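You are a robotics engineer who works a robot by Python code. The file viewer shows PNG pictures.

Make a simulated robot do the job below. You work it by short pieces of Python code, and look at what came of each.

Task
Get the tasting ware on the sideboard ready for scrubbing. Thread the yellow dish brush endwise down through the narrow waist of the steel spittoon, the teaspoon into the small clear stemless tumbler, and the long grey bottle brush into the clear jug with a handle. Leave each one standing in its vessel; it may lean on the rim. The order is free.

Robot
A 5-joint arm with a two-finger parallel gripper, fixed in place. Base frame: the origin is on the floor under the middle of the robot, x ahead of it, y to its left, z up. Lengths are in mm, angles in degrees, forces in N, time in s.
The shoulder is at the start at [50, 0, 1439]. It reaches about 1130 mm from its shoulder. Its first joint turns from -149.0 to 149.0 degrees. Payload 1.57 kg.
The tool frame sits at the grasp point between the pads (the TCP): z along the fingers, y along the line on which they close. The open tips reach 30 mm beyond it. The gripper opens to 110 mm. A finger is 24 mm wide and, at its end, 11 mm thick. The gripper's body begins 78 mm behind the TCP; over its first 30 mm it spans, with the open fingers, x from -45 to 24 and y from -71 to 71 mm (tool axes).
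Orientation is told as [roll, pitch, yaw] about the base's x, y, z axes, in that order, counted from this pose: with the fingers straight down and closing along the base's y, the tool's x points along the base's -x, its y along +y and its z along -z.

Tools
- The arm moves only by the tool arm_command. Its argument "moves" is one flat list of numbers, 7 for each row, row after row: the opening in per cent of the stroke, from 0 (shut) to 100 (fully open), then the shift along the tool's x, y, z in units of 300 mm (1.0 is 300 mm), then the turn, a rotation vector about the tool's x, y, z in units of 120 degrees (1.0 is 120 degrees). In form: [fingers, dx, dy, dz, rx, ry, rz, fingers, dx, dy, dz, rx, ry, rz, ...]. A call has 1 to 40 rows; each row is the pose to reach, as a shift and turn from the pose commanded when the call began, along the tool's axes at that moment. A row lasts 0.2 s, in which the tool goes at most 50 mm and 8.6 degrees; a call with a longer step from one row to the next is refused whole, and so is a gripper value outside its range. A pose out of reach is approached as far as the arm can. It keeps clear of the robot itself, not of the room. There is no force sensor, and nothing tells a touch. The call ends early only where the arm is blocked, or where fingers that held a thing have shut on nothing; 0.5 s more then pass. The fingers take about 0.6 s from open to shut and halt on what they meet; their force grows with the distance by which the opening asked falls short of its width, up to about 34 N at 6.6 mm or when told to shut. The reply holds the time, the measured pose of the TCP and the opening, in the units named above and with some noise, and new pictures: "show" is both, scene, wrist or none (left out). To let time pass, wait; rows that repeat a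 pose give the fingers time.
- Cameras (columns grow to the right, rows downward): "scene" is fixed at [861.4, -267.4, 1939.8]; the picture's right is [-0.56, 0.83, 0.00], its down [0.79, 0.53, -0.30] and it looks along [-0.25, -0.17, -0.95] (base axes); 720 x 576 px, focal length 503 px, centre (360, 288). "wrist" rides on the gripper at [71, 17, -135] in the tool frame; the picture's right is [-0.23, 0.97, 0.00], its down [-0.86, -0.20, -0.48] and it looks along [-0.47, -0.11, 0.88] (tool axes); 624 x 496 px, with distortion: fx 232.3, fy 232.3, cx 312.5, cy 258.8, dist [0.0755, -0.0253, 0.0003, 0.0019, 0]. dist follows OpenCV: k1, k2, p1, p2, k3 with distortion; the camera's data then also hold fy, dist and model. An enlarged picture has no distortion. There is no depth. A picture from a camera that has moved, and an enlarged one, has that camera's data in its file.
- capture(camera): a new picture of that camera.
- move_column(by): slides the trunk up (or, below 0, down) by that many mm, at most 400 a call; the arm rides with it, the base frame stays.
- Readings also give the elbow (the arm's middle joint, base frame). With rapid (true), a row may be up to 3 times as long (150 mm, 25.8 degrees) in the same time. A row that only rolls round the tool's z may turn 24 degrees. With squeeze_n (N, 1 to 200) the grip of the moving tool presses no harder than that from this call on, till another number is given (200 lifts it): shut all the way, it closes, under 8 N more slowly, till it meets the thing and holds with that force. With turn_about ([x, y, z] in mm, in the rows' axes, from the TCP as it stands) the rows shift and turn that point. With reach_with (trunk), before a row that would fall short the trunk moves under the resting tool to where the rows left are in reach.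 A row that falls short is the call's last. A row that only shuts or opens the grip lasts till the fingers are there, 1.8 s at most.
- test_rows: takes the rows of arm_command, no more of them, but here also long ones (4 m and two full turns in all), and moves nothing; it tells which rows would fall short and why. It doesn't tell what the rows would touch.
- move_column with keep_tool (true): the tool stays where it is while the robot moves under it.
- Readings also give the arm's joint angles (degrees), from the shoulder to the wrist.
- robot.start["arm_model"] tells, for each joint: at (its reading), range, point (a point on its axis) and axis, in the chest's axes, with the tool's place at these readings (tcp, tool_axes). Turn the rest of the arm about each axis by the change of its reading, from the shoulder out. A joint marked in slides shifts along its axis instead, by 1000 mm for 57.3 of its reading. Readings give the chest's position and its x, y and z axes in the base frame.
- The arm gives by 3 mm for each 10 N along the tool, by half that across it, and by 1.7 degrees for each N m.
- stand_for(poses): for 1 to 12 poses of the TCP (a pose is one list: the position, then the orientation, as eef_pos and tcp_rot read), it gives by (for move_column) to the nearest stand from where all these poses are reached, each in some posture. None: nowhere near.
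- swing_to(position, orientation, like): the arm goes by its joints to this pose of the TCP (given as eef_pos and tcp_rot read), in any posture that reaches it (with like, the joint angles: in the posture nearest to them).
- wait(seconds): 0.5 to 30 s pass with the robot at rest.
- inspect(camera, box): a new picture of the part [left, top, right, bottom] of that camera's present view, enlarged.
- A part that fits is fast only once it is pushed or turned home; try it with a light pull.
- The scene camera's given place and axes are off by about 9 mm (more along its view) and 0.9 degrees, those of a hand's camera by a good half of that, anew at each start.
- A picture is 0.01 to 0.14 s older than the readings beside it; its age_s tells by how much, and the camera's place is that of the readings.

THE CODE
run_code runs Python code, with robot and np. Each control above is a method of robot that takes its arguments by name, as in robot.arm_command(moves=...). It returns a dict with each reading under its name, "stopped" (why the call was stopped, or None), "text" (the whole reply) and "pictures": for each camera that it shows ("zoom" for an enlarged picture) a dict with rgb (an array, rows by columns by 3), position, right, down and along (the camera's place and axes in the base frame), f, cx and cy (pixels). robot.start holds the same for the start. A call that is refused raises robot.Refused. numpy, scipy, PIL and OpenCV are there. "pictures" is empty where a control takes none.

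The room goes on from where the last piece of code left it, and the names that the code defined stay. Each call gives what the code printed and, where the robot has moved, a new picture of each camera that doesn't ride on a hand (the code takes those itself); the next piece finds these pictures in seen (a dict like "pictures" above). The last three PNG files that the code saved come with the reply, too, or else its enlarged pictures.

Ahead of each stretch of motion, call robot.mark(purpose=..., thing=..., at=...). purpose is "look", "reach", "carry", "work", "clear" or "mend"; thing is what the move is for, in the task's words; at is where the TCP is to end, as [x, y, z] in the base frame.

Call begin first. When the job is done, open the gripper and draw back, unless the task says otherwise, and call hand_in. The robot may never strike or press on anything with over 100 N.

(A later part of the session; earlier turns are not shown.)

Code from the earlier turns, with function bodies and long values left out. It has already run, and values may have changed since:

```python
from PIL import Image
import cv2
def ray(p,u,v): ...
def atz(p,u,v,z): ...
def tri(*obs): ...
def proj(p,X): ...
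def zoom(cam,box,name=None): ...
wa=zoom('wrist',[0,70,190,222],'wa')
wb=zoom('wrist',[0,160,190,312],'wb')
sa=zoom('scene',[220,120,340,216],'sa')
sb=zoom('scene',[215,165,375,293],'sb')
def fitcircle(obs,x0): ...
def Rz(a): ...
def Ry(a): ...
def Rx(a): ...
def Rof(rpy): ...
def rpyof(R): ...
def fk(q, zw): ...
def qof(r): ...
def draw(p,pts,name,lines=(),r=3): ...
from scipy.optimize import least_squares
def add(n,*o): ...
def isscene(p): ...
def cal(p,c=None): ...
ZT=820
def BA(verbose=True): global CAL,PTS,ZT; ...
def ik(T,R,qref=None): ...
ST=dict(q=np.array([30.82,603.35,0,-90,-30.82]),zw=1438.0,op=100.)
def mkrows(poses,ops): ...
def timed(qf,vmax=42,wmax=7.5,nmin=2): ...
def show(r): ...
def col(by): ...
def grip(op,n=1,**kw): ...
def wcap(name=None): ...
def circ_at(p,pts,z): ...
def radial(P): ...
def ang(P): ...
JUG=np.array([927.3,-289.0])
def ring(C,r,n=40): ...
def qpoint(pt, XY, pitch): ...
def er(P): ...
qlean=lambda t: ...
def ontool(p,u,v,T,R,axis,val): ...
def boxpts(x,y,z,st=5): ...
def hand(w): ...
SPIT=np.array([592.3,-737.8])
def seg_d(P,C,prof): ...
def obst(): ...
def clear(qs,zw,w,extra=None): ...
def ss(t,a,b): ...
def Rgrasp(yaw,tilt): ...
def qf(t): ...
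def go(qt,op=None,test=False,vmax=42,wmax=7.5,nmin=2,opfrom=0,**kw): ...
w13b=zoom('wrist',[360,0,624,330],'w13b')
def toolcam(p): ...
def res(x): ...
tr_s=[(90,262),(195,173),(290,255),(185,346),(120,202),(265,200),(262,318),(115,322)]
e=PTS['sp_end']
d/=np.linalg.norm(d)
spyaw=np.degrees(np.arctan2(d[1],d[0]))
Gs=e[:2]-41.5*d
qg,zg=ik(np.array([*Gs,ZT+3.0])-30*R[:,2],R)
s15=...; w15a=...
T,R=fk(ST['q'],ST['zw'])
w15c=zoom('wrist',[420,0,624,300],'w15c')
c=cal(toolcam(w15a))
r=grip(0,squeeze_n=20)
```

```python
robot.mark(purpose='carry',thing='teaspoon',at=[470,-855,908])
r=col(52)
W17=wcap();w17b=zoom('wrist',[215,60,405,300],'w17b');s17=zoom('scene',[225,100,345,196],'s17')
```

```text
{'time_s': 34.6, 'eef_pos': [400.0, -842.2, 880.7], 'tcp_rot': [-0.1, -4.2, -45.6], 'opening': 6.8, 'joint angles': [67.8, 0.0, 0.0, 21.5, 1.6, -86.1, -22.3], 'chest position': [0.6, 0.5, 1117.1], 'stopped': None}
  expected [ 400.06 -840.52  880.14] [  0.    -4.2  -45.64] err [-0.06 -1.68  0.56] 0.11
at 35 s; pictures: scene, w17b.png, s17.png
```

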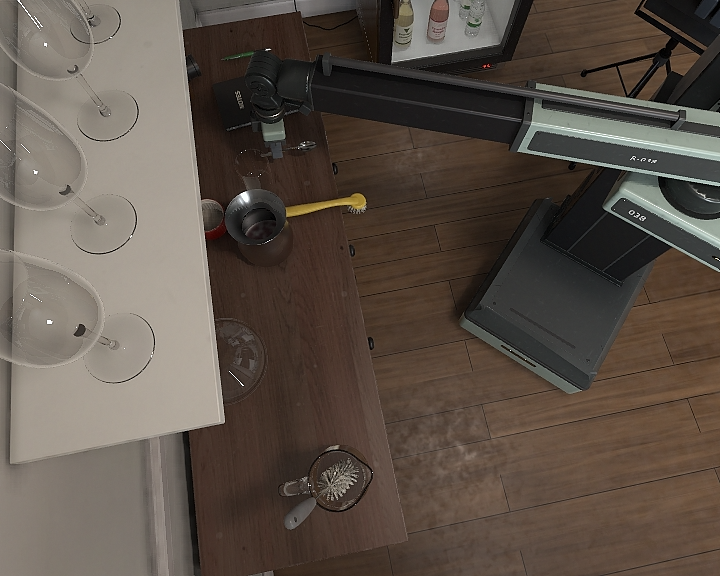

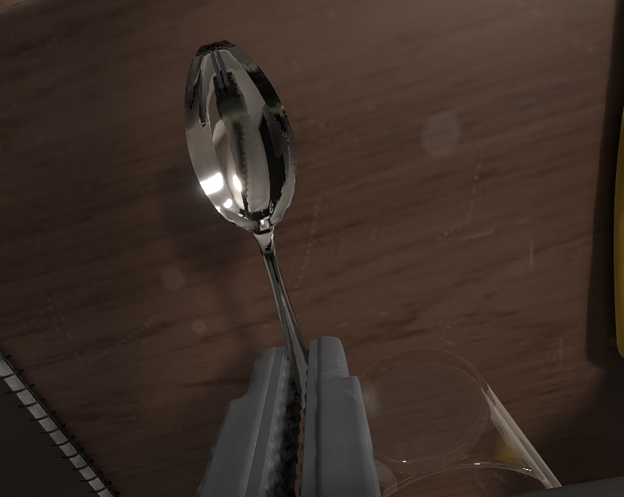

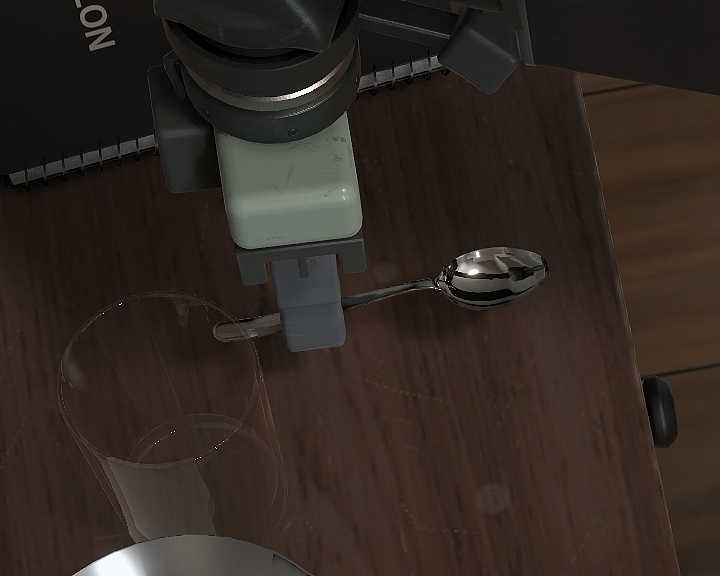

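```python
ZT=799.0
x,rr=fitcircle([(cal(sa),tr_s),(cal(wa),[(117,420),(100,385),(55,342),(68,459),(105,450)]),(cal(w17b),[(400,484),(440,468),(480,465),(520,474),(540,487)])],[450,-850,920,35]);print(x,rr);TUMB=x[:2]
T,R=fk(ST['q'],ST['zw'])
print('cam corner',[ontool(cal(s17),u,v,T,R,1,32) for u,v in((492,95),(522,55),(440,58))])
print('spoon',[ontool(cal(s17),u,v,T,R,1,0) for u,v in((548,262),(438,284),(213,332))])
print('spoon wrist',[ontool(cal(toolcam(w17b)),u,v,np.zeros(3),np.eye(3),2,z) for u,v,z in((214,41,11),(264,234,16))])
sptip=np.array([98.,0,11])
SPOON={'spoon':np.vstack([boxpts((52,90),(-15,15),(12,25),3),boxpts((90,98),(-8,8),(10,17),3)]+[np.linspace([51,y,16],[-42,y,34],25) for y in(-4,4)])}
def obst():
    return dict(jug=(JUG,[(62,796),(62,1014),(0,1014)]),spit=(SPIT,[(0,802),(55,802),(68,828),(66,853),(42,890),(37,905),(42,920),(67,949)]),tumb=(TUMB,[(0,807),(33,807),(38,891)]),dec=([879,-642],[(100,796),(100,850),(50,900),(50,1040),(0,1040)]))
def qtool(pt,XY,R): return ik(np.array([XY[0],XY[1],1000.])-R@np.array(pt,float),R)[0]
gp=np.array([0,0,26.]);P0=(T+R@gp)[:2]
yf=-47.;df=np.array([np.cos(np.radians(yf)),np.sin(np.radians(yf))])
Rf=Rgrasp(yf,77);qend=qtool(sptip,TUMB-17*df,Rf);Tf,_=fk(qend,ST['zw']);P1=(Tf+Rf@gp)[:2]
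def qf(t): return qtool(gp,P0+(P1-P0)*ss(t,0.4,1.0),Rgrasp(spyaw+(yf-spyaw)*t,4.2+(77-4.2)*t))
for t in np.linspace(0,1,11):
    T_,R_=fk(qf(t),ST['zw']);print(qf(t),T_,T_+R_@sptip)
print(clear([qf(t) for t in np.linspace(0,1,40)],ST['zw'],7,SPOON))
zf=ST['zw']-((Tf+Rf@sptip)[2]-812);print(zf,clear([qend]*30,np.linspace(ST['zw'],zf,30),20,SPOON))
go(qf,test=True)
```

```text
[ 474.  -858.3  886.6   38.9] [-0.3  0.2  1.3 -0.1 -0.2  0.4  1.7 -0.1  1.4 -0.  -0.2  0.2 -0.1 -0.3  0.1 -0.5 -1.3 -2.1]
cam corner [array([  73.58,   32.  , -141.41]), array([  84.83,   32.  , -161.32]), array([  56.13,   32.  , -164.41])]
spoon [array([96.16,  0.  ,  9.68]), array([50.8 ,  0.  , 16.03]), array([-42.36,   0.  ,  31.15])]
spoon wrist [array([96.41,  0.86, 11.  ]), array([51.44, -0.09, 16.  ])]
[ 67.8  894.34   1.59 -86.11 -22.22] [ 400.06 -840.52  880.14] [ 332.29 -771.22  861.99]
[ 68.63 863.63   4.51 -79.43 -23.27] [ 397.78 -838.18  884.26] [ 332.33 -770.92  853.98]
[ 69.48 833.82   7.73 -72.86 -24.73] [ 395.57 -835.88  892.14] [ 333.47 -771.77  850.21]
[ 70.34 805.39  11.37 -66.41 -26.67] [ 393.47 -833.67  903.66] [ 335.71 -773.75  850.75]
[ 71.2  778.8   15.53 -60.15 -29.18] [ 391.5  -831.58  918.62] [ 338.99 -776.85  855.6 ]
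[ 71.63 758.58  20.12 -53.96 -31.91] [ 396.08 -831.93  936.79] [ 349.63 -783.29  864.67]
[ 71.36 747.12  24.97 -47.72 -34.69] [ 410.41 -835.89  957.88] [ 370.75 -794.16  877.81]
[ 70.67 741.68  30.38 -41.47 -38.03] [ 429.74 -841.78  981.53] [ 397.47 -807.67  894.82]
[ 69.86 739.52  36.96 -35.39 -42.71] [ 449.31 -847.91 1007.38] [ 424.91 -822.    915.41]
[ 69.22 737.68  45.83 -29.83 -49.88] [ 464.36 -852.6  1035.01] [ 448.19 -835.34  939.27]
[ 69.06 732.97  58.42 -25.44 -60.96] [ 470.13 -854.15 1063.96] [ 462.41 -845.87  966.  ]
{'fing/tumb': 18.0, 'fing/table': 50.3, 'body/tumb': 68.1, 'spoon/tumb': 4.5, 'spoon/table': 40.5}
963.5010788805754 {'fing/tumb': 7.7, 'body/spit': 62.8, 'body/tumb': 49.8, 'cam/table': 39.4, 'spoon/tumb': 3.7, 'spoon/table': 11.7}
12 rows: every row is in reach
at 35 s; pictures: scene
```

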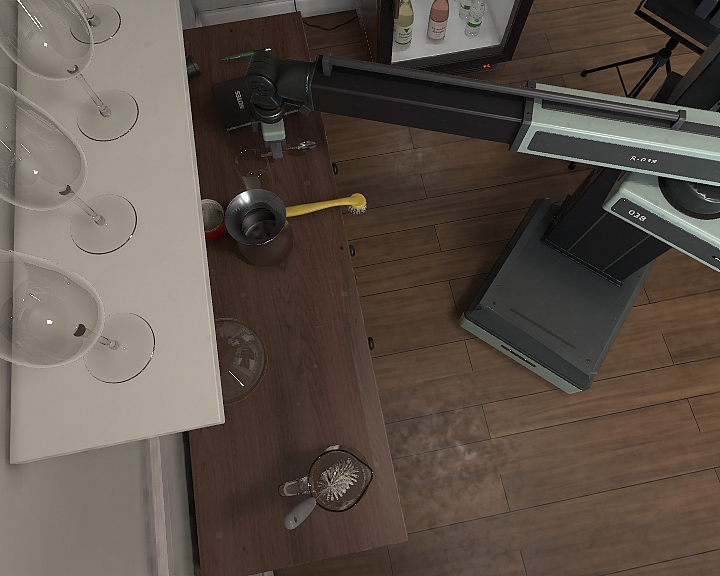

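```python
sptip=np.array([96.5,0.5,11]);TUMB=np.array([473.5,-858.0])
qend=qtool(sptip,TUMB-16*df,Rf);Tf,_=fk(qend,ST['zw']);P1=(Tf+Rf@gp)[:2]
away=(P0-TUMB)/np.linalg.norm(P0-TUMB)
def qf(t):
    Pm=P0+14*away*(1-(1-min(t/0.35,1))**2)
    return qtool(gp,Pm+(P1-Pm)*ss(t,0.35,1.0),Rgrasp(spyaw+(yf-spyaw)*t,4.2+(77-4.2)*t))
for t in (0,.03,.06,.1,.2,.5,.7,.8,.9,1): print(t,clear([qf(t)],ST['zw'],7,SPOON))
r=go(qf,wmax=7)
W18=wcap('W18');w18b=zoom('wrist',[215,60,405,300],'w18b');s18=zoom('scene',[180,70,340,198],'s18')
```

```text
0 {'fing/tumb': 17.7, 'fing/table': 50.3, 'body/tumb': 68.1, 'spoon/tumb': 5.7, 'spoon/table': 49.6}
0.03 {'fing/tumb': 21.0, 'fing/table': 50.8, 'spoon/tumb': 7.5, 'spoon/table': 47.1}
0.06 {'fing/tumb': 23.8, 'fing/table': 51.7, 'spoon/tumb': 9.1, 'spoon/table': 45.0}
0.1 {'fing/tumb': 26.0, 'fing/table': 53.5, 'spoon/tumb': 11.1, 'spoon/table': 42.8}
0.2 {'fing/tumb': 29.8, 'fing/table': 60.9, 'spoon/tumb': 14.7, 'spoon/table': 40.5}
0.5 {'fing/tumb': 34.4, 'spoon/tumb': 40.7, 'spoon/table': 60.2}
0.7 {'fing/tumb': 63.6, 'spoon/tumb': 30.5}
0.8 {'spoon/tumb': 25.6}
0.9 {'spoon/tumb': 46.8}
1 {}
13 rows: every row is in reach
{'time_s': 37.6, 'eef_pos': [468.9, -855.4, 1064.1], 'tcp_rot': [-0.6, -76.8, -46.8], 'opening': 6.8, 'joint angles': [69.1, 0.0, 0.0, 12.2, 57.8, -25.3, -60.5], 'chest position': [0.6, 0.5, 1117.1], 'stopped': None}
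  expected [ 469.72 -854.68 1063.96] [  0. -77. -47.] err [-0.82 -0.72  0.14] 0.45
at 38 s; pictures: scene, W18.png, w18b.png, s18.png
```

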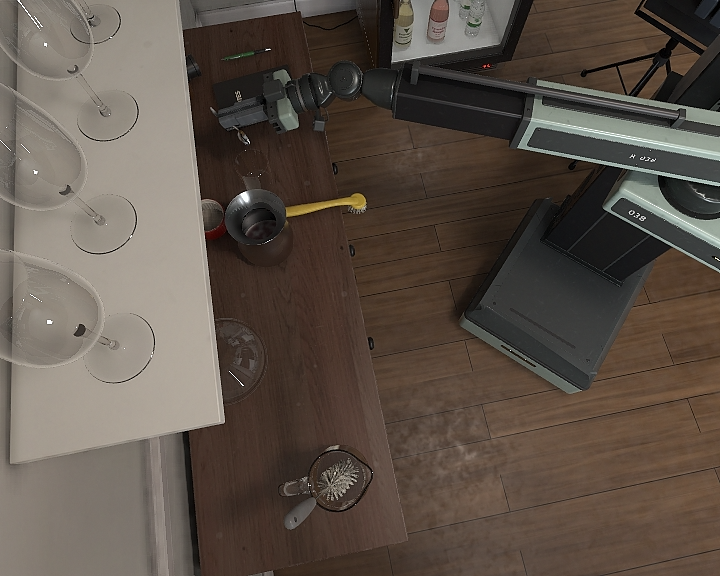

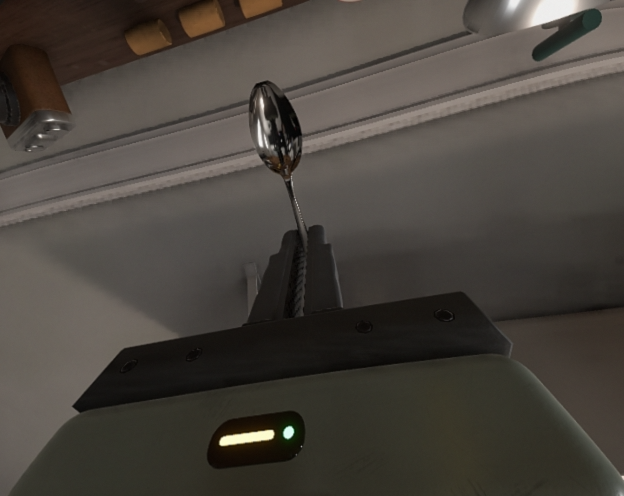

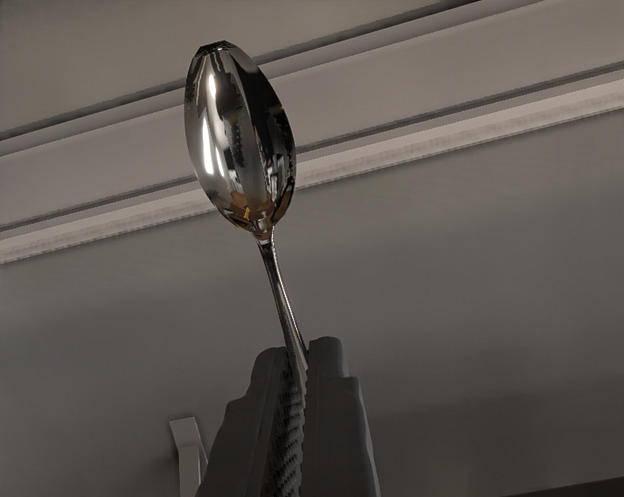

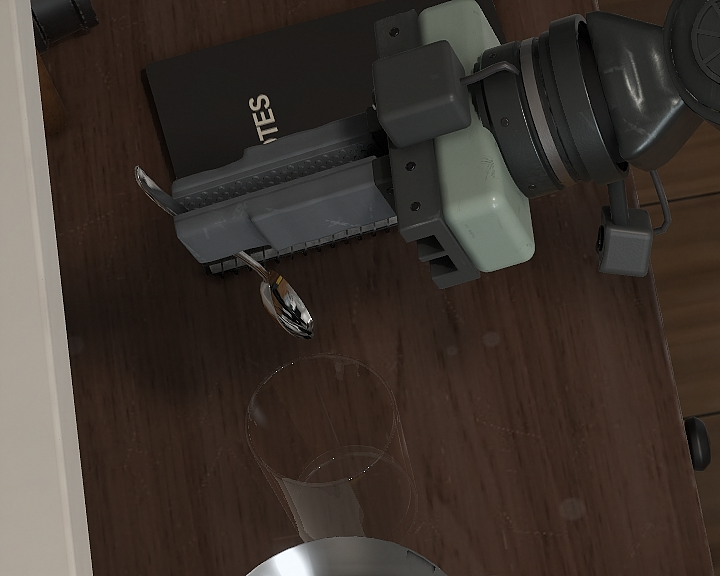

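```python
T,R=fk(ST['q'],ST['zw']);tp,er_=tri((cal(s18),311,336),(cal(w18b),214,41));print(tp,er_,T+R@sptip)
if np.linalg.norm(tp-(T+R@sptip))<7:
    r=col(-130)
    W19=wcap('W19');w19a=zoom('wrist',[170,20,440,290]);s19=zoom('scene',[200,100,360,228],'s19')
    draw(cal(w19a),[],'w19a',lines=[ring([*TUMB,889],39),ring([*TUMB,799],35)])
```

```text
[ 467.2 -849.8  965. ] [2.4, 2.4] [ 462.59 -846.3   967.46]
{'time_s': 39.6, 'eef_pos': [469.6, -855.4, 934.3], 'tcp_rot': [-0.8, -77.0, -46.4], 'opening': 6.8, 'joint angles': [69.1, 0.0, 0.0, 12.2, 58.2, -25.2, -60.9], 'chest position': [-0.0, -0.0, 987.6], 'stopped': None}
  expected [ 469.72 -854.68  933.96] [  0. -77. -47.] err [-0.12 -0.72  0.34] 0.25
at 40 s; pictures: scene, W19.png, s19.png, w19a.png
```

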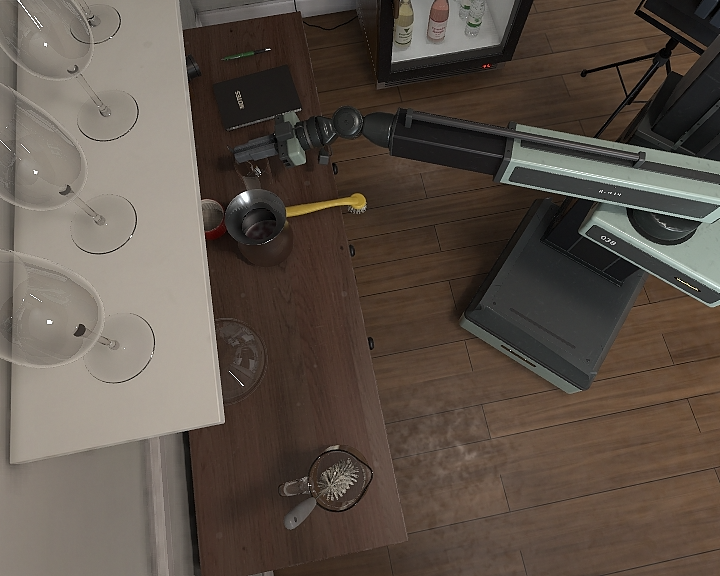

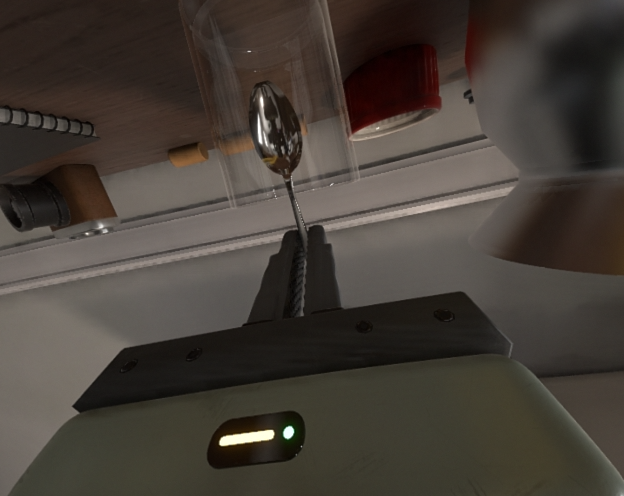

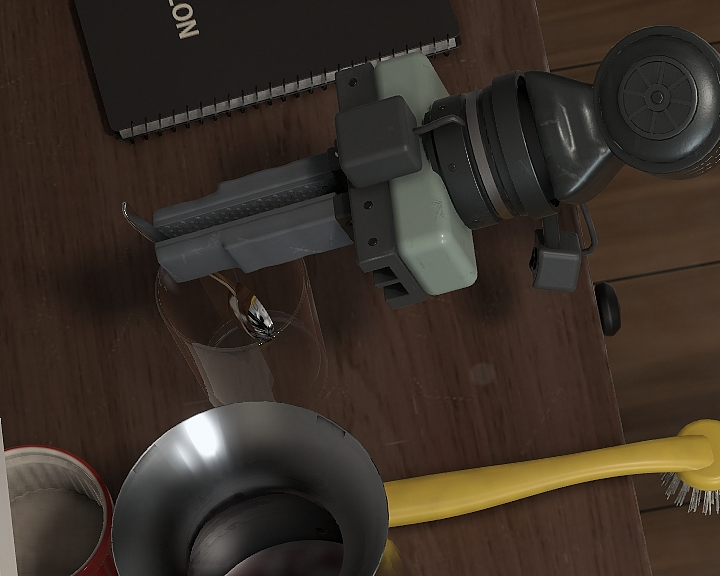

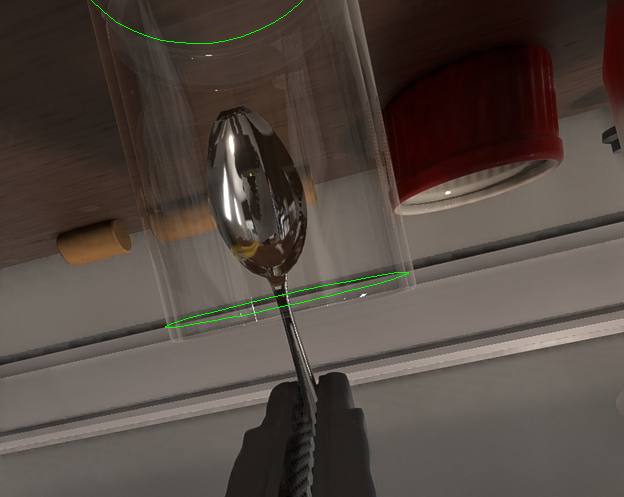

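```python
c=cal(w19a)
for v in(56,87): 
    o,d=ray(c,208,v);print(o+d*(((TUMB+34*df)-o[:2])@df)/(d[:2]@df))
w19b=zoom('wrist',[420,60,624,330],'w19b');draw(cal(w19b),[],'w19b',lines=[ring([*SPIT,949],66.5),ring([*SPIT,906],39)])
r=col(-21)
w20a=zoom('wrist',[170,20,440,290],'w20a')
robot.mark(purpose='clear',thing='teaspoon',at=[470,-855,913])
r=grip(20,squeeze_n=200)
w21a=zoom('wrist',[170,20,440,290],'w21a');s21=zoom('scene',[200,100,360,228],'s21')
```

```text
[ 487.36 -891.56  802.02]
[ 485.45 -893.34  810.83]
{'time_s': 40.5, 'eef_pos': [469.8, -855.1, 913.8], 'tcp_rot': [-0.9, -77.0, -46.4], 'opening': 6.8, 'joint angles': [69.1, 0.0, 0.0, 12.2, 58.2, -25.2, -60.9], 'chest position': [0.1, 0.2, 966.3], 'stopped': None}
  expected [ 469.72 -854.68  912.96] [  0. -77. -47.] err [ 0.08 -0.42  0.84] 0.34
{'time_s': 41.0, 'eef_pos': [469.8, -855.1, 913.7], 'tcp_rot': [-0.9, -77.0, -46.4], 'opening': 21.9, 'joint angles': [69.1, 0.0, 0.0, 12.2, 58.1, -25.2, -60.8], 'chest position': [0.1, 0.2, 966.4], 'stopped': None}
  expected [ 469.72 -854.68  912.96] [  0. -77. -47.] err [ 0.08 -0.42  0.74] 0.34
at 41 s; pictures: scene, w20a.png, w21a.png, s21.png
```

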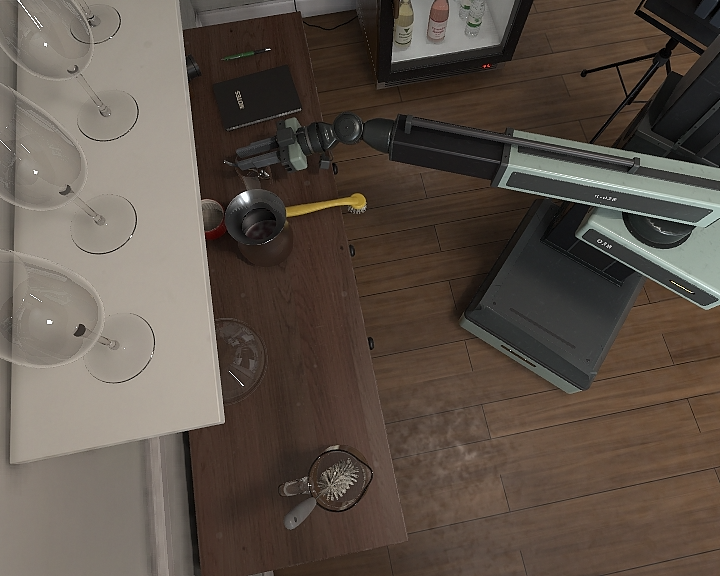

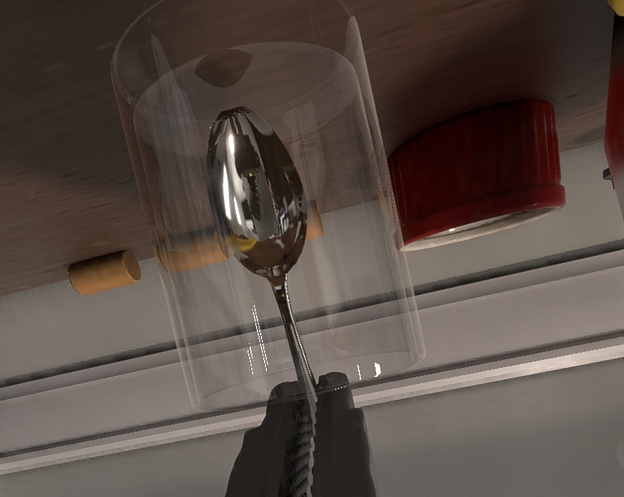

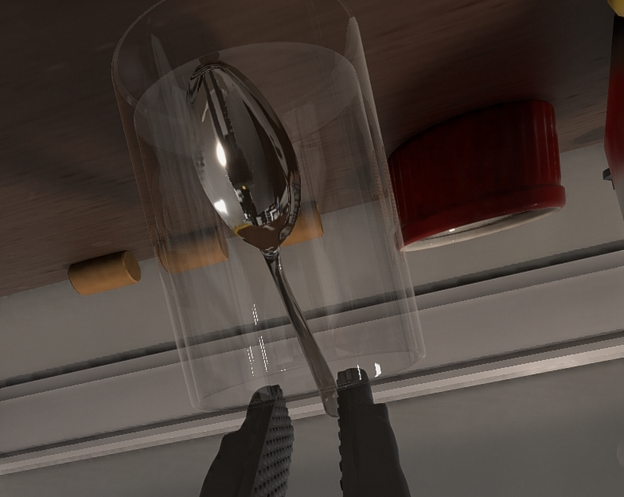

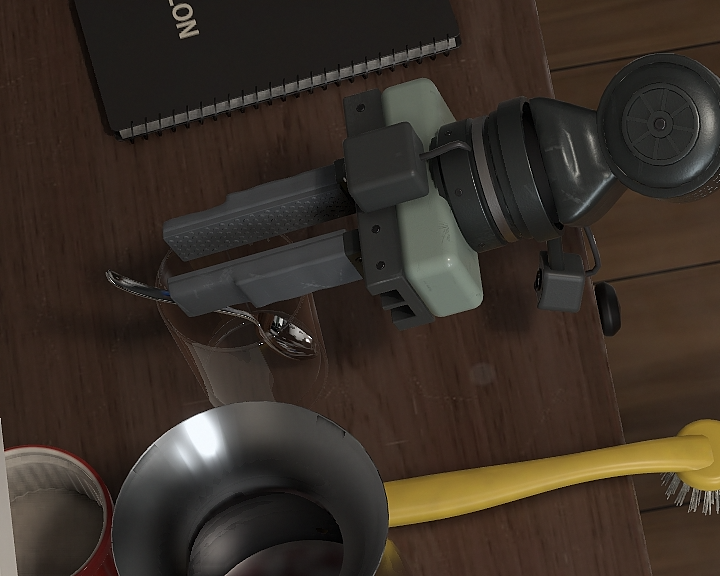

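```python
add('db_hole',(w15c,393,429));BA(False);print(PTS['db_hole'])
sh=zoom('scene',[320,175,390,231],'sh')
def ymask(p):
    h=cv2.cvtColor(p['rgb'],cv2.COLOR_RGB2HSV);m=((h[...,0]>17)&(h[...,0]<32)&(h[...,1]>110)&(h[...,2]>55)).astype(np.uint8)
    return cv2.morphologyEx(m,cv2.MORPH_CLOSE,np.ones((5,5),np.uint8))
H=PTS['db_hole'];dy=-44.;D=np.array([np.cos(np.radians(dy)),np.sin(np.radians(dy)),0]);Lv=np.array([-D[1],D[0],0])
views=[(cal(p),ymask(p)) for p in(sb,wa,w13b,w15c)]
for s_ in list(range(-240,11,10)):
    Y,Z=np.meshgrid(np.arange(-30,30,.5),np.arange(760,850,.5));P=np.array([H[0],H[1],0])+s_*D+Y.reshape(-1,1)*Lv+Z.reshape(-1,1)*[0,0,1]
    ok=np.ones(len(P),bool)
    for i,(c,m) in enumerate(views):
        if i==0 and s_>-45: continue
        uv=np.round(proj(c,P)).astype(int);ins=(uv[:,0]>=0)&(uv[:,1]>=0)&(uv[:,0]<m.shape[1])&(uv[:,1]<m.shape[0])
        v=np.ones(len(P),bool);v[ins]=m[uv[ins,1],uv[ins,0]]>0;ok&=v
    if ok.any():
        y=Y.ravel()[ok];z=Z.ravel()[ok];print(s_,'y',y.mean().round(1),(y.min(),y.max()).__repr__().replace('np.float64',''),'z',z.mean().round(1),z.min(),z.max())
Image.fromarray(cv2.resize(wa['rgb'][35:175,355:515],None,fx=4,fy=4,interpolation=cv2.INTER_CUBIC)).save('wah.png')
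Image.open('w19b.png').save('w19c.png')
```

```text
cal [-9.44 -0.27 14.93  0.41 -0.32  0.17  4.05 -2.96  2.47 -0.28 -0.04 -0.49] ZT 796.3 +- 2.0 cost 40.0 168
[ 528.96 -768.81  819.23]
-230 y -0.9 ((-14.0), (11.0)) z 791.4 774.5 811.5
-220 y 2.7 ((-30.0), (29.5)) z 801.1 760.0 849.5
-210 y 2.5 ((-30.0), (29.5)) z 798.5 760.0 849.5
-200 y 6.0 ((-22.0), (29.5)) z 804.9 760.0 849.5
-190 y 8.7 ((-13.5), (29.5)) z 816.6 778.0 849.5
-180 y 8.2 ((-12.0), (29.5)) z 818.1 781.5 849.5
-170 y -2.2 ((-11.5), (7.0)) z 801.6 785.0 818.0
-160 y -2.0 ((-11.0), (7.0)) z 802.9 786.5 818.5
-150 y -1.3 ((-9.5), (6.5)) z 804.7 790.0 818.5
-140 y -1.5 ((-10.5), (7.0)) z 805.0 791.0 819.5
-130 y -1.1 ((-9.5), (7.5)) z 805.3 791.5 819.0
-120 y -1.1 ((-11.5), (8.0)) z 805.0 789.5 819.5
-110 y -0.9 ((-11.0), (9.0)) z 804.9 788.5 820.5
-100 y -0.9 ((-12.0), (10.0)) z 805.0 788.0 821.5
-90 y -0.9 ((-12.0), (11.0)) z 804.4 787.0 822.0
-80 y -0.6 ((-12.5), (11.5)) z 804.4 785.0 823.0
-70 y -0.8 ((-14.0), (12.5)) z 804.3 783.5 824.5
-60 y -0.4 ((-13.0), (12.5)) z 804.5 783.5 824.5
-50 y -0.2 ((-13.0), (13.0)) z 805.3 783.5 826.0
-40 y 0.0 ((-13.0), (15.5)) z 806.4 784.5 849.5
-30 y 6.5 ((-13.0), (29.5)) z 819.3 785.0 849.5
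-20 y 7.9 ((-12.0), (29.5)) z 820.1 786.5 844.5
-10 y 9.2 ((-12.0), (29.5)) z 814.7 788.0 838.5
0 y 10.4 ((-11.5), (29.5)) z 800.0 773.0 832.0
10 y 12.7 ((-7.5), (29.5)) z 789.7 767.5 818.0
at 41 s; pictures: sh.png, wah.png, w19c.png
```

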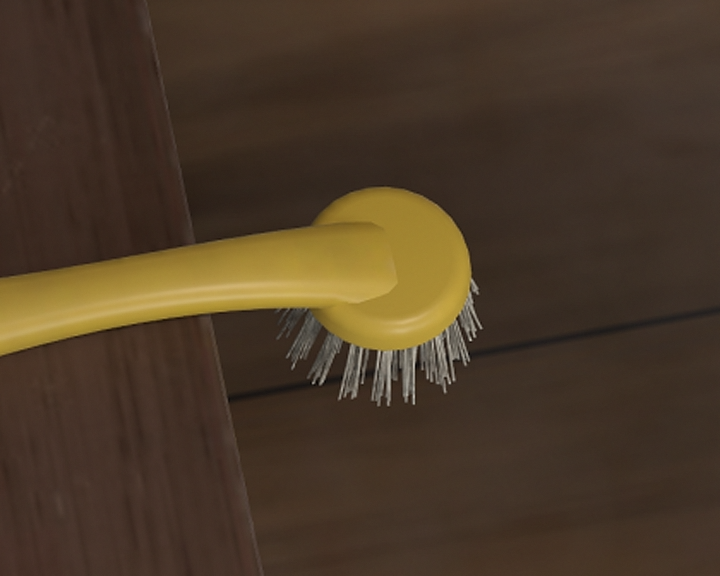

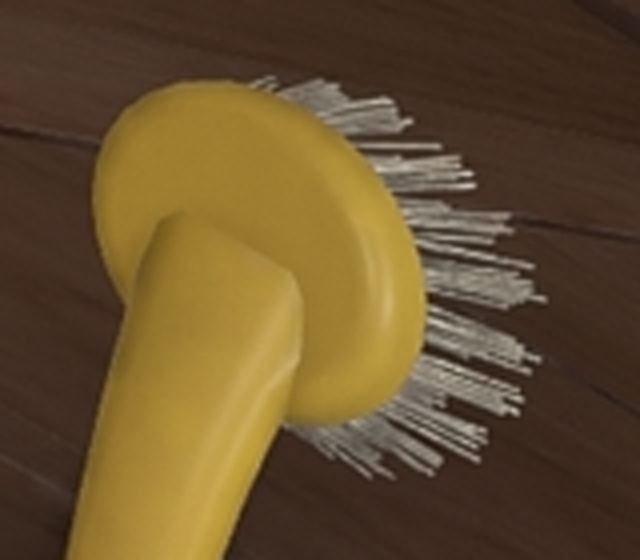

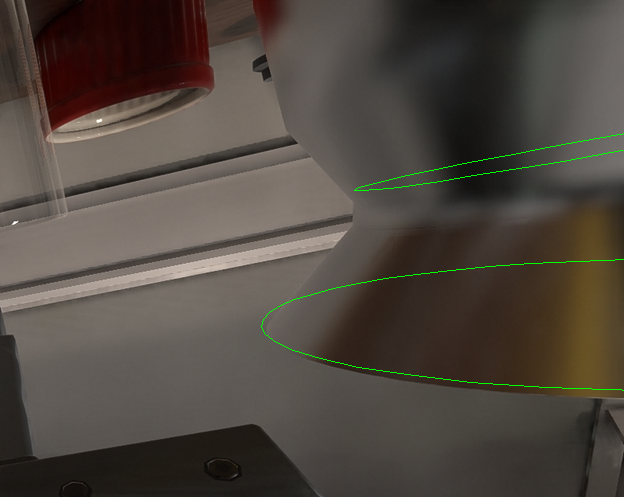

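```python
O=np.array([H[0],H[1],0]);Bm=np.stack([D,Lv,[0,0,1]],1)
def fit3(obs,x0):
    def res(x):
        C=O+Bm@x[:3];a=np.radians(x[4]);n=Bm@[-np.sin(a),0,np.cos(a)];r=[]
        for p,pts in obs:
            for u,v in pts:
                o,d=ray(p,u,v);P=o+d*((C-o)@n)/(d@n);r.append(np.linalg.norm(P-C)-x[3])
        r.append((x[1]+2)/1.0)
        return r
    o=least_squares(res,x0);return o.x,np.round(o.fun,1)
w4=lambda L:[(355+u/4,35+v/4) for u,v in L]
br=fit3([(cal(sh),[(277,337),(290,364),(315,384),(348,399),(382,405),(412,403),(447,388),(466,362),(480,325),(476,288)]),(cal(wa),w4([(268,77),(325,80),(392,98),(412,122),(440,147),(472,182),(512,220),(533,266),(546,298),(540,358),(522,405),(487,435),(478,460),(435,472),(385,477)])),(cal(w13b),[(272,5),(279,27),(290,42),(305,52),(325,48)])],[-205,-2,765,25,20]);print('bristles',br)
dc=fit3([(cal(sh),[(385,187),(435,204),(465,245),(340,198),(318,222)]),(cal(wa),w4([(94,195),(110,130),(150,93),(205,80),(105,260)]))],[-215,-2,795,19,20]);print('disc top',dc)
dc2=fit3([(cal(sh),[(390,350),(440,335),(468,290),(345,337),(315,310)]),(cal(wa),w4([(425,300),(410,375),(370,412),(315,422),(400,210)]))],[-215,-2,785,19,20]);print('disc bottom',dc2)
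print('spit in brush frame',Bm.T@(np.array([*SPIT,0])-O))
print('spit rim',fitcircle([(cal(sb),[(45,240),(188,108),(322,220),(170,360),(90,147),(280,140),(280,315),(80,325)]),(cal(wb),[(139,240),(205,178),(300,197),(365,243),(398,325),(315,389),(220,357),(165,305),(160,195),(380,370)]),(cal(w19b),[(267,330),(300,357),(400,380),(520,393),(600,397)])],[590,-740,950,66]))
print('spit waist',fitcircle([(cal(sb),[(121,275),(205,198),(276,262),(190,336),(148,220),(255,215),(250,315),(140,315)]),(cal(wb),[(258,232),(270,265),(310,300),(360,317),(385,310),(275,207)])],[590,-750,900,35]))
for z in(905,912,918): print(circ_at(cal(sb),[(121,275),(205,198),(276,262),(190,336),(148,220),(255,215),(250,315),(140,315)],z))
print(circ_at(cal(sb),[(45,240),(188,108),(322,220),(170,360),(90,147),(280,140),(280,315),(80,325)],950))
c=cal(w19b)
for u,v in((267,330),(348,232),(353,220),(355,205),(288,133),(262,10)):
    o,d=ray(c,u,v);t=((SPIT-o[:2])@d[:2])/(d[:2]@d[:2]);P=o+t*d;print('profile r,z',np.linalg.norm(P[:2]-SPIT).round(1),P[2].round(1))
```

```text
bristles (array([-208.98,   -2.86,  766.43,   26.06,    7.19]), array([-0. ,  0.4, -0.3, -0.6, -0.4,  0.2,  0.7, -0.3,  0.1,  0.4,  0.7, -0. ,  0.5, -1.1, -1.5, -1.5,  0.6,  0.9,  1.7,  0.6, -0.1, -1.5,  0.3, -0.4, -0.1,
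        0.2, -0.1,  0. ,  1. , -0.3, -0.9]))
disc top (array([-212.33,   -2.2 ,  793.94,   19.79,    7.24]), array([ 0.3,  0. , -0.3,  0.4, -0.2, -0.2, -0.1, -0.1,  0.2, -0.1, -0.2]))
disc bottom (array([-211.2 ,   -1.7 ,  787.74,   20.79,    8.96]), array([-0. , -0. ,  0. , -0.3, -0.3, -0. ,  0.5,  0.4, -0.1, -0.2,  0.3]))
spit in brush frame [24.02 66.31  0.  ]
spit rim (array([ 593.5, -733. ,  950.6,   66.4]), array([ 1.9, -1.2, -3.1,  0.6,  0.6, -3.7, -2.9,  2.2, -2.4, -1. ,  2.5,  4.7,  0.2, -2. , -2. , -3.1, -2.1, -1. ,  3.4,  3.9,  2.7,  1.4,  0.4]))
spit waist (array([ 594.1, -738. ,  903.6,   38.1]), array([ 0.7,  0.2, -0.1, -1.3, -0.3,  0.7, -1.2, -0.5,  0.9, -0.6, -2. ,  1.6,  2.3, -0.2]))
[ 593.92 -737.93  905.     37.78    0.49]
[ 595.77 -734.77  912.     37.53    0.48]
[ 597.35 -732.07  918.     37.3     0.48]
[ 595.74 -735.13  950.     65.69    0.41]
profile r,z 64.9 951.0
profile r,z 40.7 919.3
profile r,z 39.4 915.6
profile r,z 38.9 910.8
profile r,z 56.6 883.1
profile r,z 62.5 844.9
at 41 s; pictures: none, as the robot has not moved
```

```python
SPIT=np.array([594.5,-736.0])
def obst():
    return dict(jug=(JUG,[(62,796),(62,1014),(0,1014)]),spit=(SPIT,[(0,802),(62,802),(67,815),(64,845),(58,883),(37.5,908),(38,917),(66.5,951)]),tumb=(TUMB,[(0,812),(35,812),(39,895)]),dec=([879,-642],[(100,796),(100,850),(50,900),(50,1040),(0,1040)]))
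for s_,tl in((-60,7),(-60,8),(-57,10),(-62,8),(-70,4)):
    Gd=(O+s_*D-0.6*Lv)[:2];R=Rgrasp(-43.6,tl);qg,zg=ik(np.array([*Gd,807.5])-25.5*R[:,2],R)
    print(s_,tl,qg,round(zg,1),clear([qg]*7,np.linspace(zg,1126,7),44))
Gd=(O-61*D-0.6*Lv)[:2];Rg=Rgrasp(-43.6,8);qg,zg=ik(np.array([*Gd,807.5])-25.5*Rg[:,2],Rg)
T,R=fk(ST['q'],ST['zw']);gp=np.array([0,0,25.5]);P0=(T+R@gp)[:2];Pc=Gd-45*D[:2]-45*Lv[:2]
def qf(t): return qtool(gp,(1-t)**2*P0+2*t*(1-t)*Pc+t*t*Gd,Rgrasp(-47+3.4*t,77-69*t))
for t in np.linspace(0,1,6): print(qf(t),fk(qf(t),1126)[0])
print(clear([qf(t) for t in np.linspace(0,1,30)],1126,44))
print(clear([ST['q']]*10,np.linspace(ST['zw'],1126,10),22))
w22a=zoom('wrist',[170,20,440,290],'w22a')
```

```text
-60 7 [ 59.71 816.99   1.95 -83.28 -16.22] 1069.0 {'fing/spit': 13.5, 'fing/tumb': 57.7, 'fing/table': 5.3, 'body/spit': 6.9, 'body/tumb': 46.5, 'cam/spit': 64.1}
-60 8 [ 59.79 812.61   2.24 -82.32 -16.35] 1068.4 {'fing/spit': 13.4, 'fing/tumb': 58.2, 'fing/table': 5.1, 'body/spit': 8.7, 'body/tumb': 48.0, 'cam/spit': 66.4}
-57 10 [ 59.92 806.77   2.84 -80.41 -16.55] 1067.0 {'fing/spit': 10.7, 'fing/tumb': 56.9, 'fing/table': 4.7, 'body/spit': 9.4, 'body/tumb': 48.7, 'cam/spit': 68.0}
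-62 8 [ 59.83 810.68   2.25 -82.32 -16.38] 1068.4 {'fing/spit': 15.2, 'fing/tumb': 59.7, 'fing/table': 5.1, 'body/spit': 10.7, 'body/tumb': 49.6, 'cam/spit': 68.3}
-70 4 [ 59.63 820.55   1.11 -86.16 -16.07] 1070.4 {'fing/spit': 22.8, 'fing/tumb': 64.1, 'fing/table': 5.9, 'body/spit': 11.1, 'body/tumb': 49.9, 'cam/spit': 66.9}
[ 69.1  733.31  58.47 -25.48 -61.02] [ 469.72 -854.68 1072.46]
[ 68.74 698.07  37.05 -34.4  -42.46] [ 449.86 -804.19 1018.69]
[ 67.41 689.83  23.4  -45.16 -31.54] [ 441.3  -766.11  971.12]
[ 65.27 707.25  13.95 -56.91 -24.47] [ 443.94 -740.27  932.48]
[ 62.62 748.63   7.17 -69.36 -19.64] [ 457.6  -726.45  905.02]
[ 59.81 811.64   2.25 -82.32 -16.36] [ 482.09 -724.42  890.32]
{'fing/spit': 19.8, 'fing/tumb': 47.5, 'fing/table': 62.7, 'body/spit': 21.4}
{'fing/tumb': 7.1, 'body/spit': 66.4, 'body/tumb': 47.9, 'cam/table': 45.1}
at 41 s; pictures: w22a.png
```

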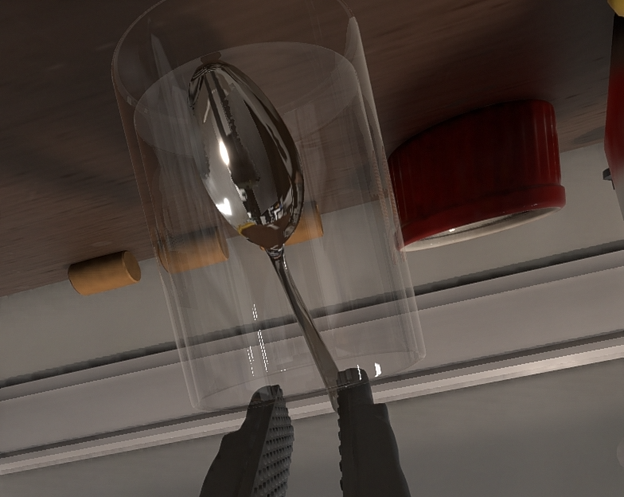

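```python
ZT=799.5
robot.mark(purpose='clear',thing='teaspoon',at=[470,-855,1072])
r=col(1126-ST['zw'])
robot.mark(purpose='reach',thing='yellow dish brush',at=[482,-724,832])
r=go(qf,op=40)
W23=wcap('W23');w23a=zoom('wrist',[150,0,500,330],'w23a');s23=zoom('scene',[200,110,380,254],'s23')
```

```text
{'time_s': 43.5, 'eef_pos': [468.0, -853.4, 1072.1], 'tcp_rot': [-0.7, -77.1, -46.6], 'opening': 21.9, 'joint angles': [69.1, 0.0, 0.0, 12.2, 58.3, -25.2, -61.0], 'chest position': [-0.8, -1.1, 1125.3], 'stopped': None}
  expected [ 469.72 -854.68 1072.46] [  0. -77. -47.] err [-1.72  1.28 -0.36] 0.34
12 rows: every row is in reach
{'time_s': 46.2, 'eef_pos': [482.0, -725.8, 890.7], 'tcp_rot': [0.0, -8.0, -44.0], 'opening': 44.0, 'joint angles': [59.8, 0.0, 0.0, 16.7, 2.2, -82.3, -16.1], 'chest position': [-0.7, -1.3, 1125.8], 'stopped': None}
  expected [ 482.09 -724.42  890.32] [  0.   -8.  -43.6] err [-0.09 -1.38  0.38] 0.4
at 46 s; pictures: scene, W23.png, w23a.png, s23.png
```

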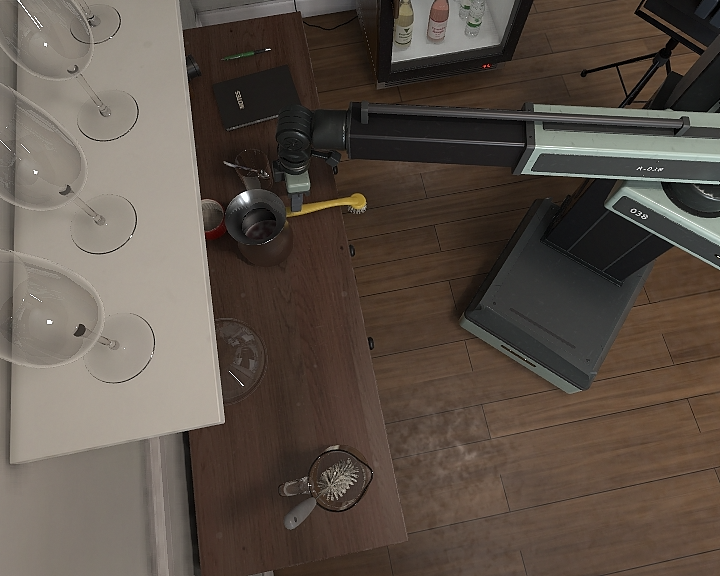

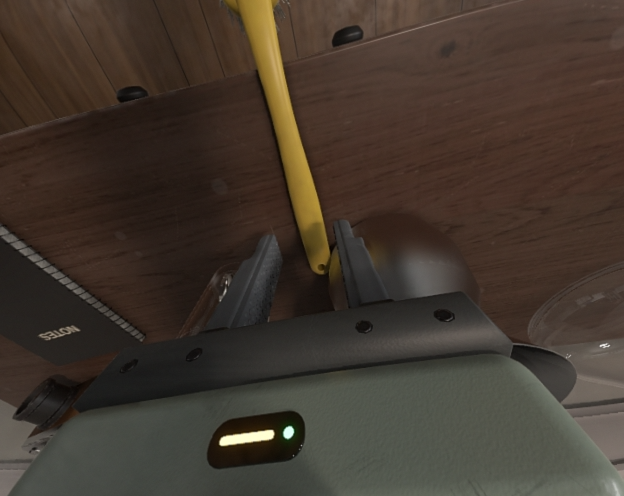

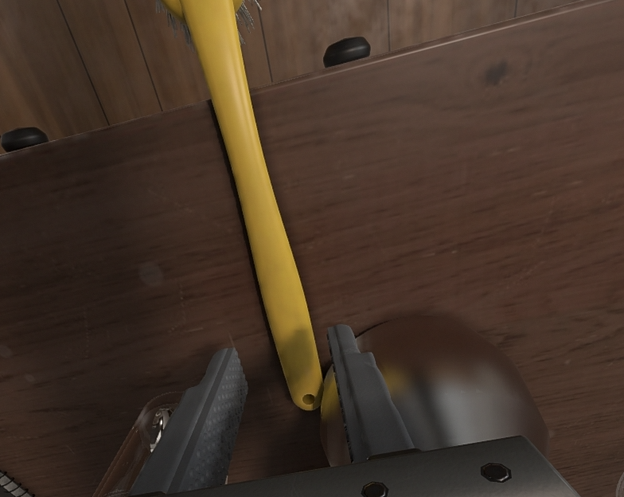

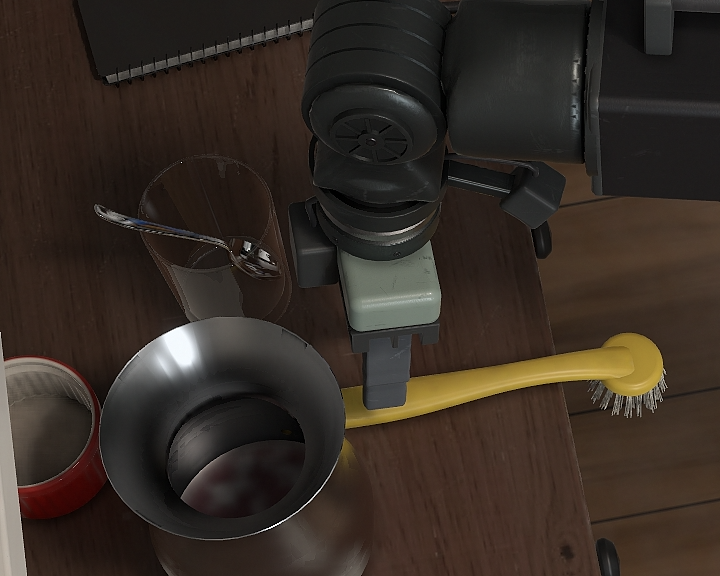

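```python
m=ymask(w23a);c=cal(w23a);T,R=fk(ST['q'],1068)
for v in(60,120,180,240,280,310):
    xs=np.where(m[v,170:320])[0]+170
    a,b=R.T@(atz(c,xs.min(),v,806)-T),R.T@(atz(c,xs.max(),v,806)-T);print(v,(a+b)/2,round(b[1]-a[1],1))
print('head',R.T@(O+Bm@[-212,-2,790]-T),'bristles',R.T@(O+Bm@[-209,-2.5,766.4]-T))
w23b=zoom('wrist',[480,320,624,435]);draw(cal(w23b),[],'w23b',lines=[ring([*SPIT,951],66.5,80)])
T1_,_=fk(ST['q'],1126)
draw(cal(s23),[T1_+R@np.array([x,56,-78]) for x in(-23,23)],'s23b',lines=[ring([*SPIT,951],66.5,80),[T+R@np.array([x,56,z]) for x,z in((-24,-78),(24,-78),(24,-126),(-24,-126),(-24,-78))]])
print(clear([ST['q']]*8,np.linspace(1068,1126,8),44))
```

```text
60 [116.04  -1.76  10.27] 18.1
120 [95.22 -1.9  13.19] 16.4
180 [70.71 -1.81 16.64] 16.9
240 [41.53 -1.71 20.74] 20.6
280 [18.79 -1.72 23.93] 23.7
310 [-0.41 -1.65 26.63] 25.0
head [151.91  -0.35  21.38] bristles [152.23  -0.87  45.17]
{'fing/spit': 14.5, 'fing/tumb': 59.0, 'fing/table': 1.4, 'body/spit': 10.0, 'body/tumb': 48.7, 'cam/spit': 67.3}
at 46 s; pictures: w23b.png, s23b.png
```

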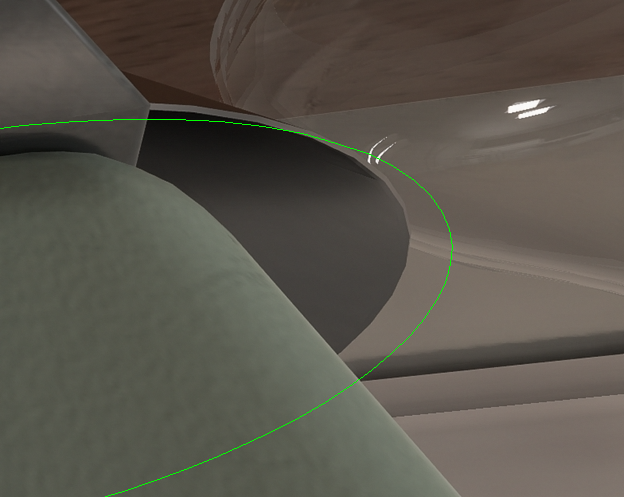

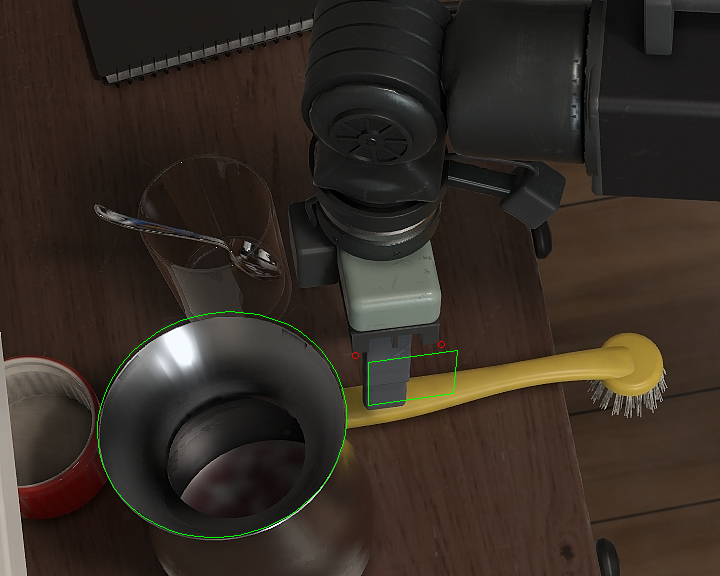

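```python
spit_obs=[(cal(sb),[(45,240),(188,108),(322,220),(170,360),(90,147),(280,140),(280,315),(80,325)]),(cal(wb),[(139,240),(205,178),(300,197),(365,243),(398,325),(315,389),(220,357),(165,305),(160,195),(380,370)]),(cal(w23b),[(152,104),(240,113),(325,141),(385,180),(410,238),(391,297),(340,353)])]
print(fitcircle(spit_obs,[590,-740,950,66]))
r=col(-58)
w24a=zoom('wrist',[150,0,500,330],'w24a')
if abs(r['eef_pos'][2]-832.3)<4 and not r['stopped']:
    r=grip(0)
W25=wcap();w25a=zoom('wrist',[150,0,500,330],'w25a');s25=zoom('scene',[200,110,380,254],'s25')
```

```text
(array([ 594.7, -736. ,  947.1,   65.8]), array([ 0.3,  0.5,  0.1,  0.4,  0.4, -0.6, -1.1,  0.7, -0.3,  0.3,  3.1,  5. ,  0.3, -0.8, -0. , -0.9, -0.4, -0.5, -2.1, -1.9, -2.2, -1.6, -0.7,  0.4,  1.6]))
{'time_s': 47.4, 'eef_pos': [482.2, -725.0, 832.4], 'tcp_rot': [0.0, -8.1, -44.0], 'opening': 44.0, 'joint angles': [59.9, 0.0, 0.0, 16.7, 2.2, -82.2, -16.1], 'chest position': [-0.5, -0.2, 1068.4], 'stopped': None}
  expected [ 482.09 -724.42  832.32] [  0.   -8.  -43.6] err [ 0.11 -0.58  0.08] 0.41
{'time_s': 48.6, 'eef_pos': [482.2, -725.0, 832.4], 'tcp_rot': [0.0, -8.0, -44.0], 'opening': 23.7, 'joint angles': [59.9, 0.0, 0.0, 16.7, 2.2, -82.3, -16.1], 'chest position': [-0.5, -0.2, 1068.4], 'stopped': None}
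  expected [ 482.09 -724.42  832.32] [  0.   -8.  -43.6] err [ 0.11 -0.58  0.08] 0.4
at 49 s; pictures: scene, w24a.png, w25a.png, s25.png
```

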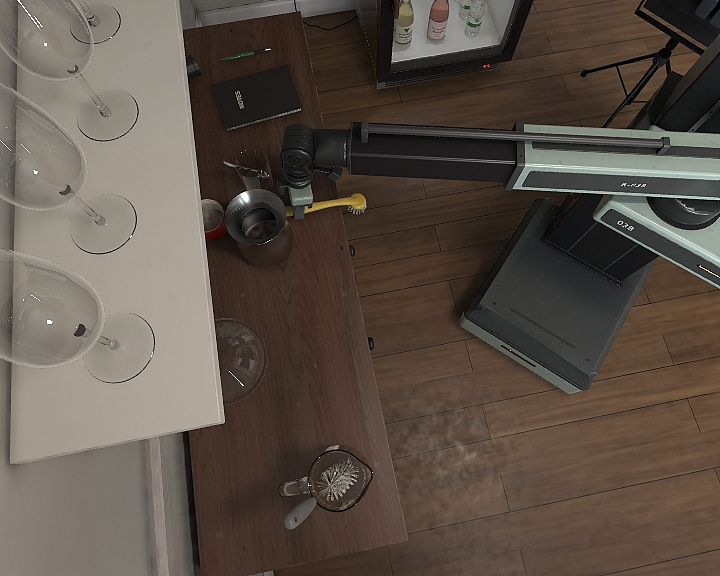

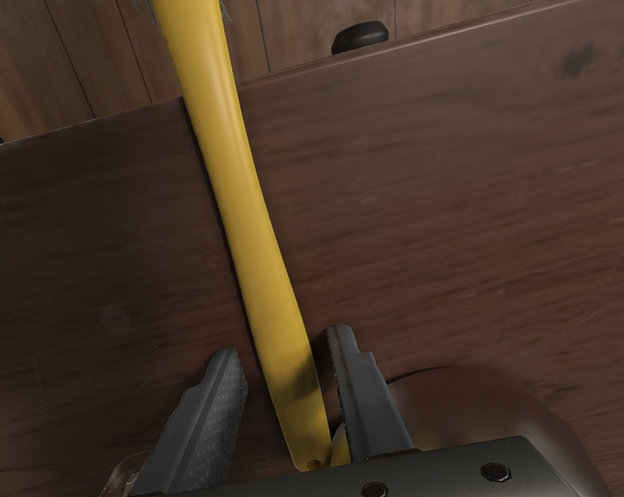

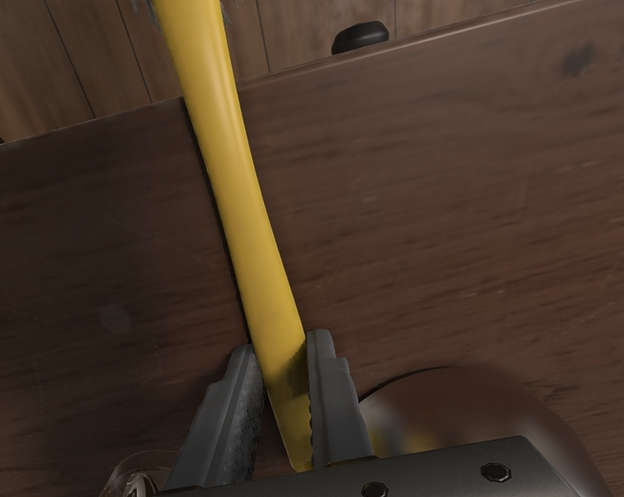

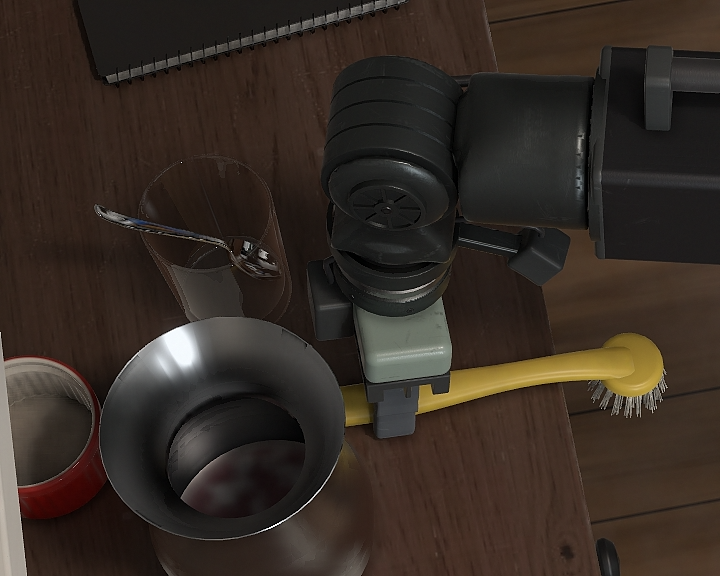

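```python
SPIT=np.array([594.7,-736.0])
def prof(p,pts):
    c=cal(p)
    for u,v in pts:
        o,d=ray(c,u,v);t=((SPIT-o[:2])@d[:2])/(d[:2]@d[:2]);P=o+t*d;print('  r,z',np.linalg.norm(P[:2]-SPIT).round(1),P[2].round(1))
prof(W19,[(470,2),(470,20),(472,60),(478,100),(486,135),(519,178)])
c=cal(w23a)
for u,v in((322,385),(322,398),(318,407),(310,411),(297,407)): 
    P=atz(c,u,v,813);print('handle end',Bm.T@(P-O),np.linalg.norm(P[:2]-SPIT).round(1))
PR=[(56,799),(62.5,822),(62.5,845),(56.6,881)]
L=[ring([*SPIT,z],r_,60) for r_,z in PR]
def bright(p,g=2.2): q=dict(cal(p));q['rgb']=np.clip(p['rgb'].astype(float)*g,0,255).astype(np.uint8);return q
draw(bright(wb),[],'a1',lines=L);draw(bright(w13b),[],'a2',lines=L);draw(bright(w24a),[],'a3',lines=L)
```

```text
r,z 64.2 815.7
  r,z 64.4 823.8
  r,z 63.8 843.1
  r,z 61.1 864.4
  r,z 57.3 884.9
  r,z 41.5 914.6
handle end [ -4.18   9.   813.  ] 66.7
handle end [  7.05   7.02 813.  ] 64.6
handle end [ 14.51   2.8  813.  ] 67.2
handle end [ 16.84  -3.51 813.  ] 73.2
handle end [ 10.92 -11.83 813.  ] 82.2
at 49 s; pictures: a1.png, a2.png, a3.png
```

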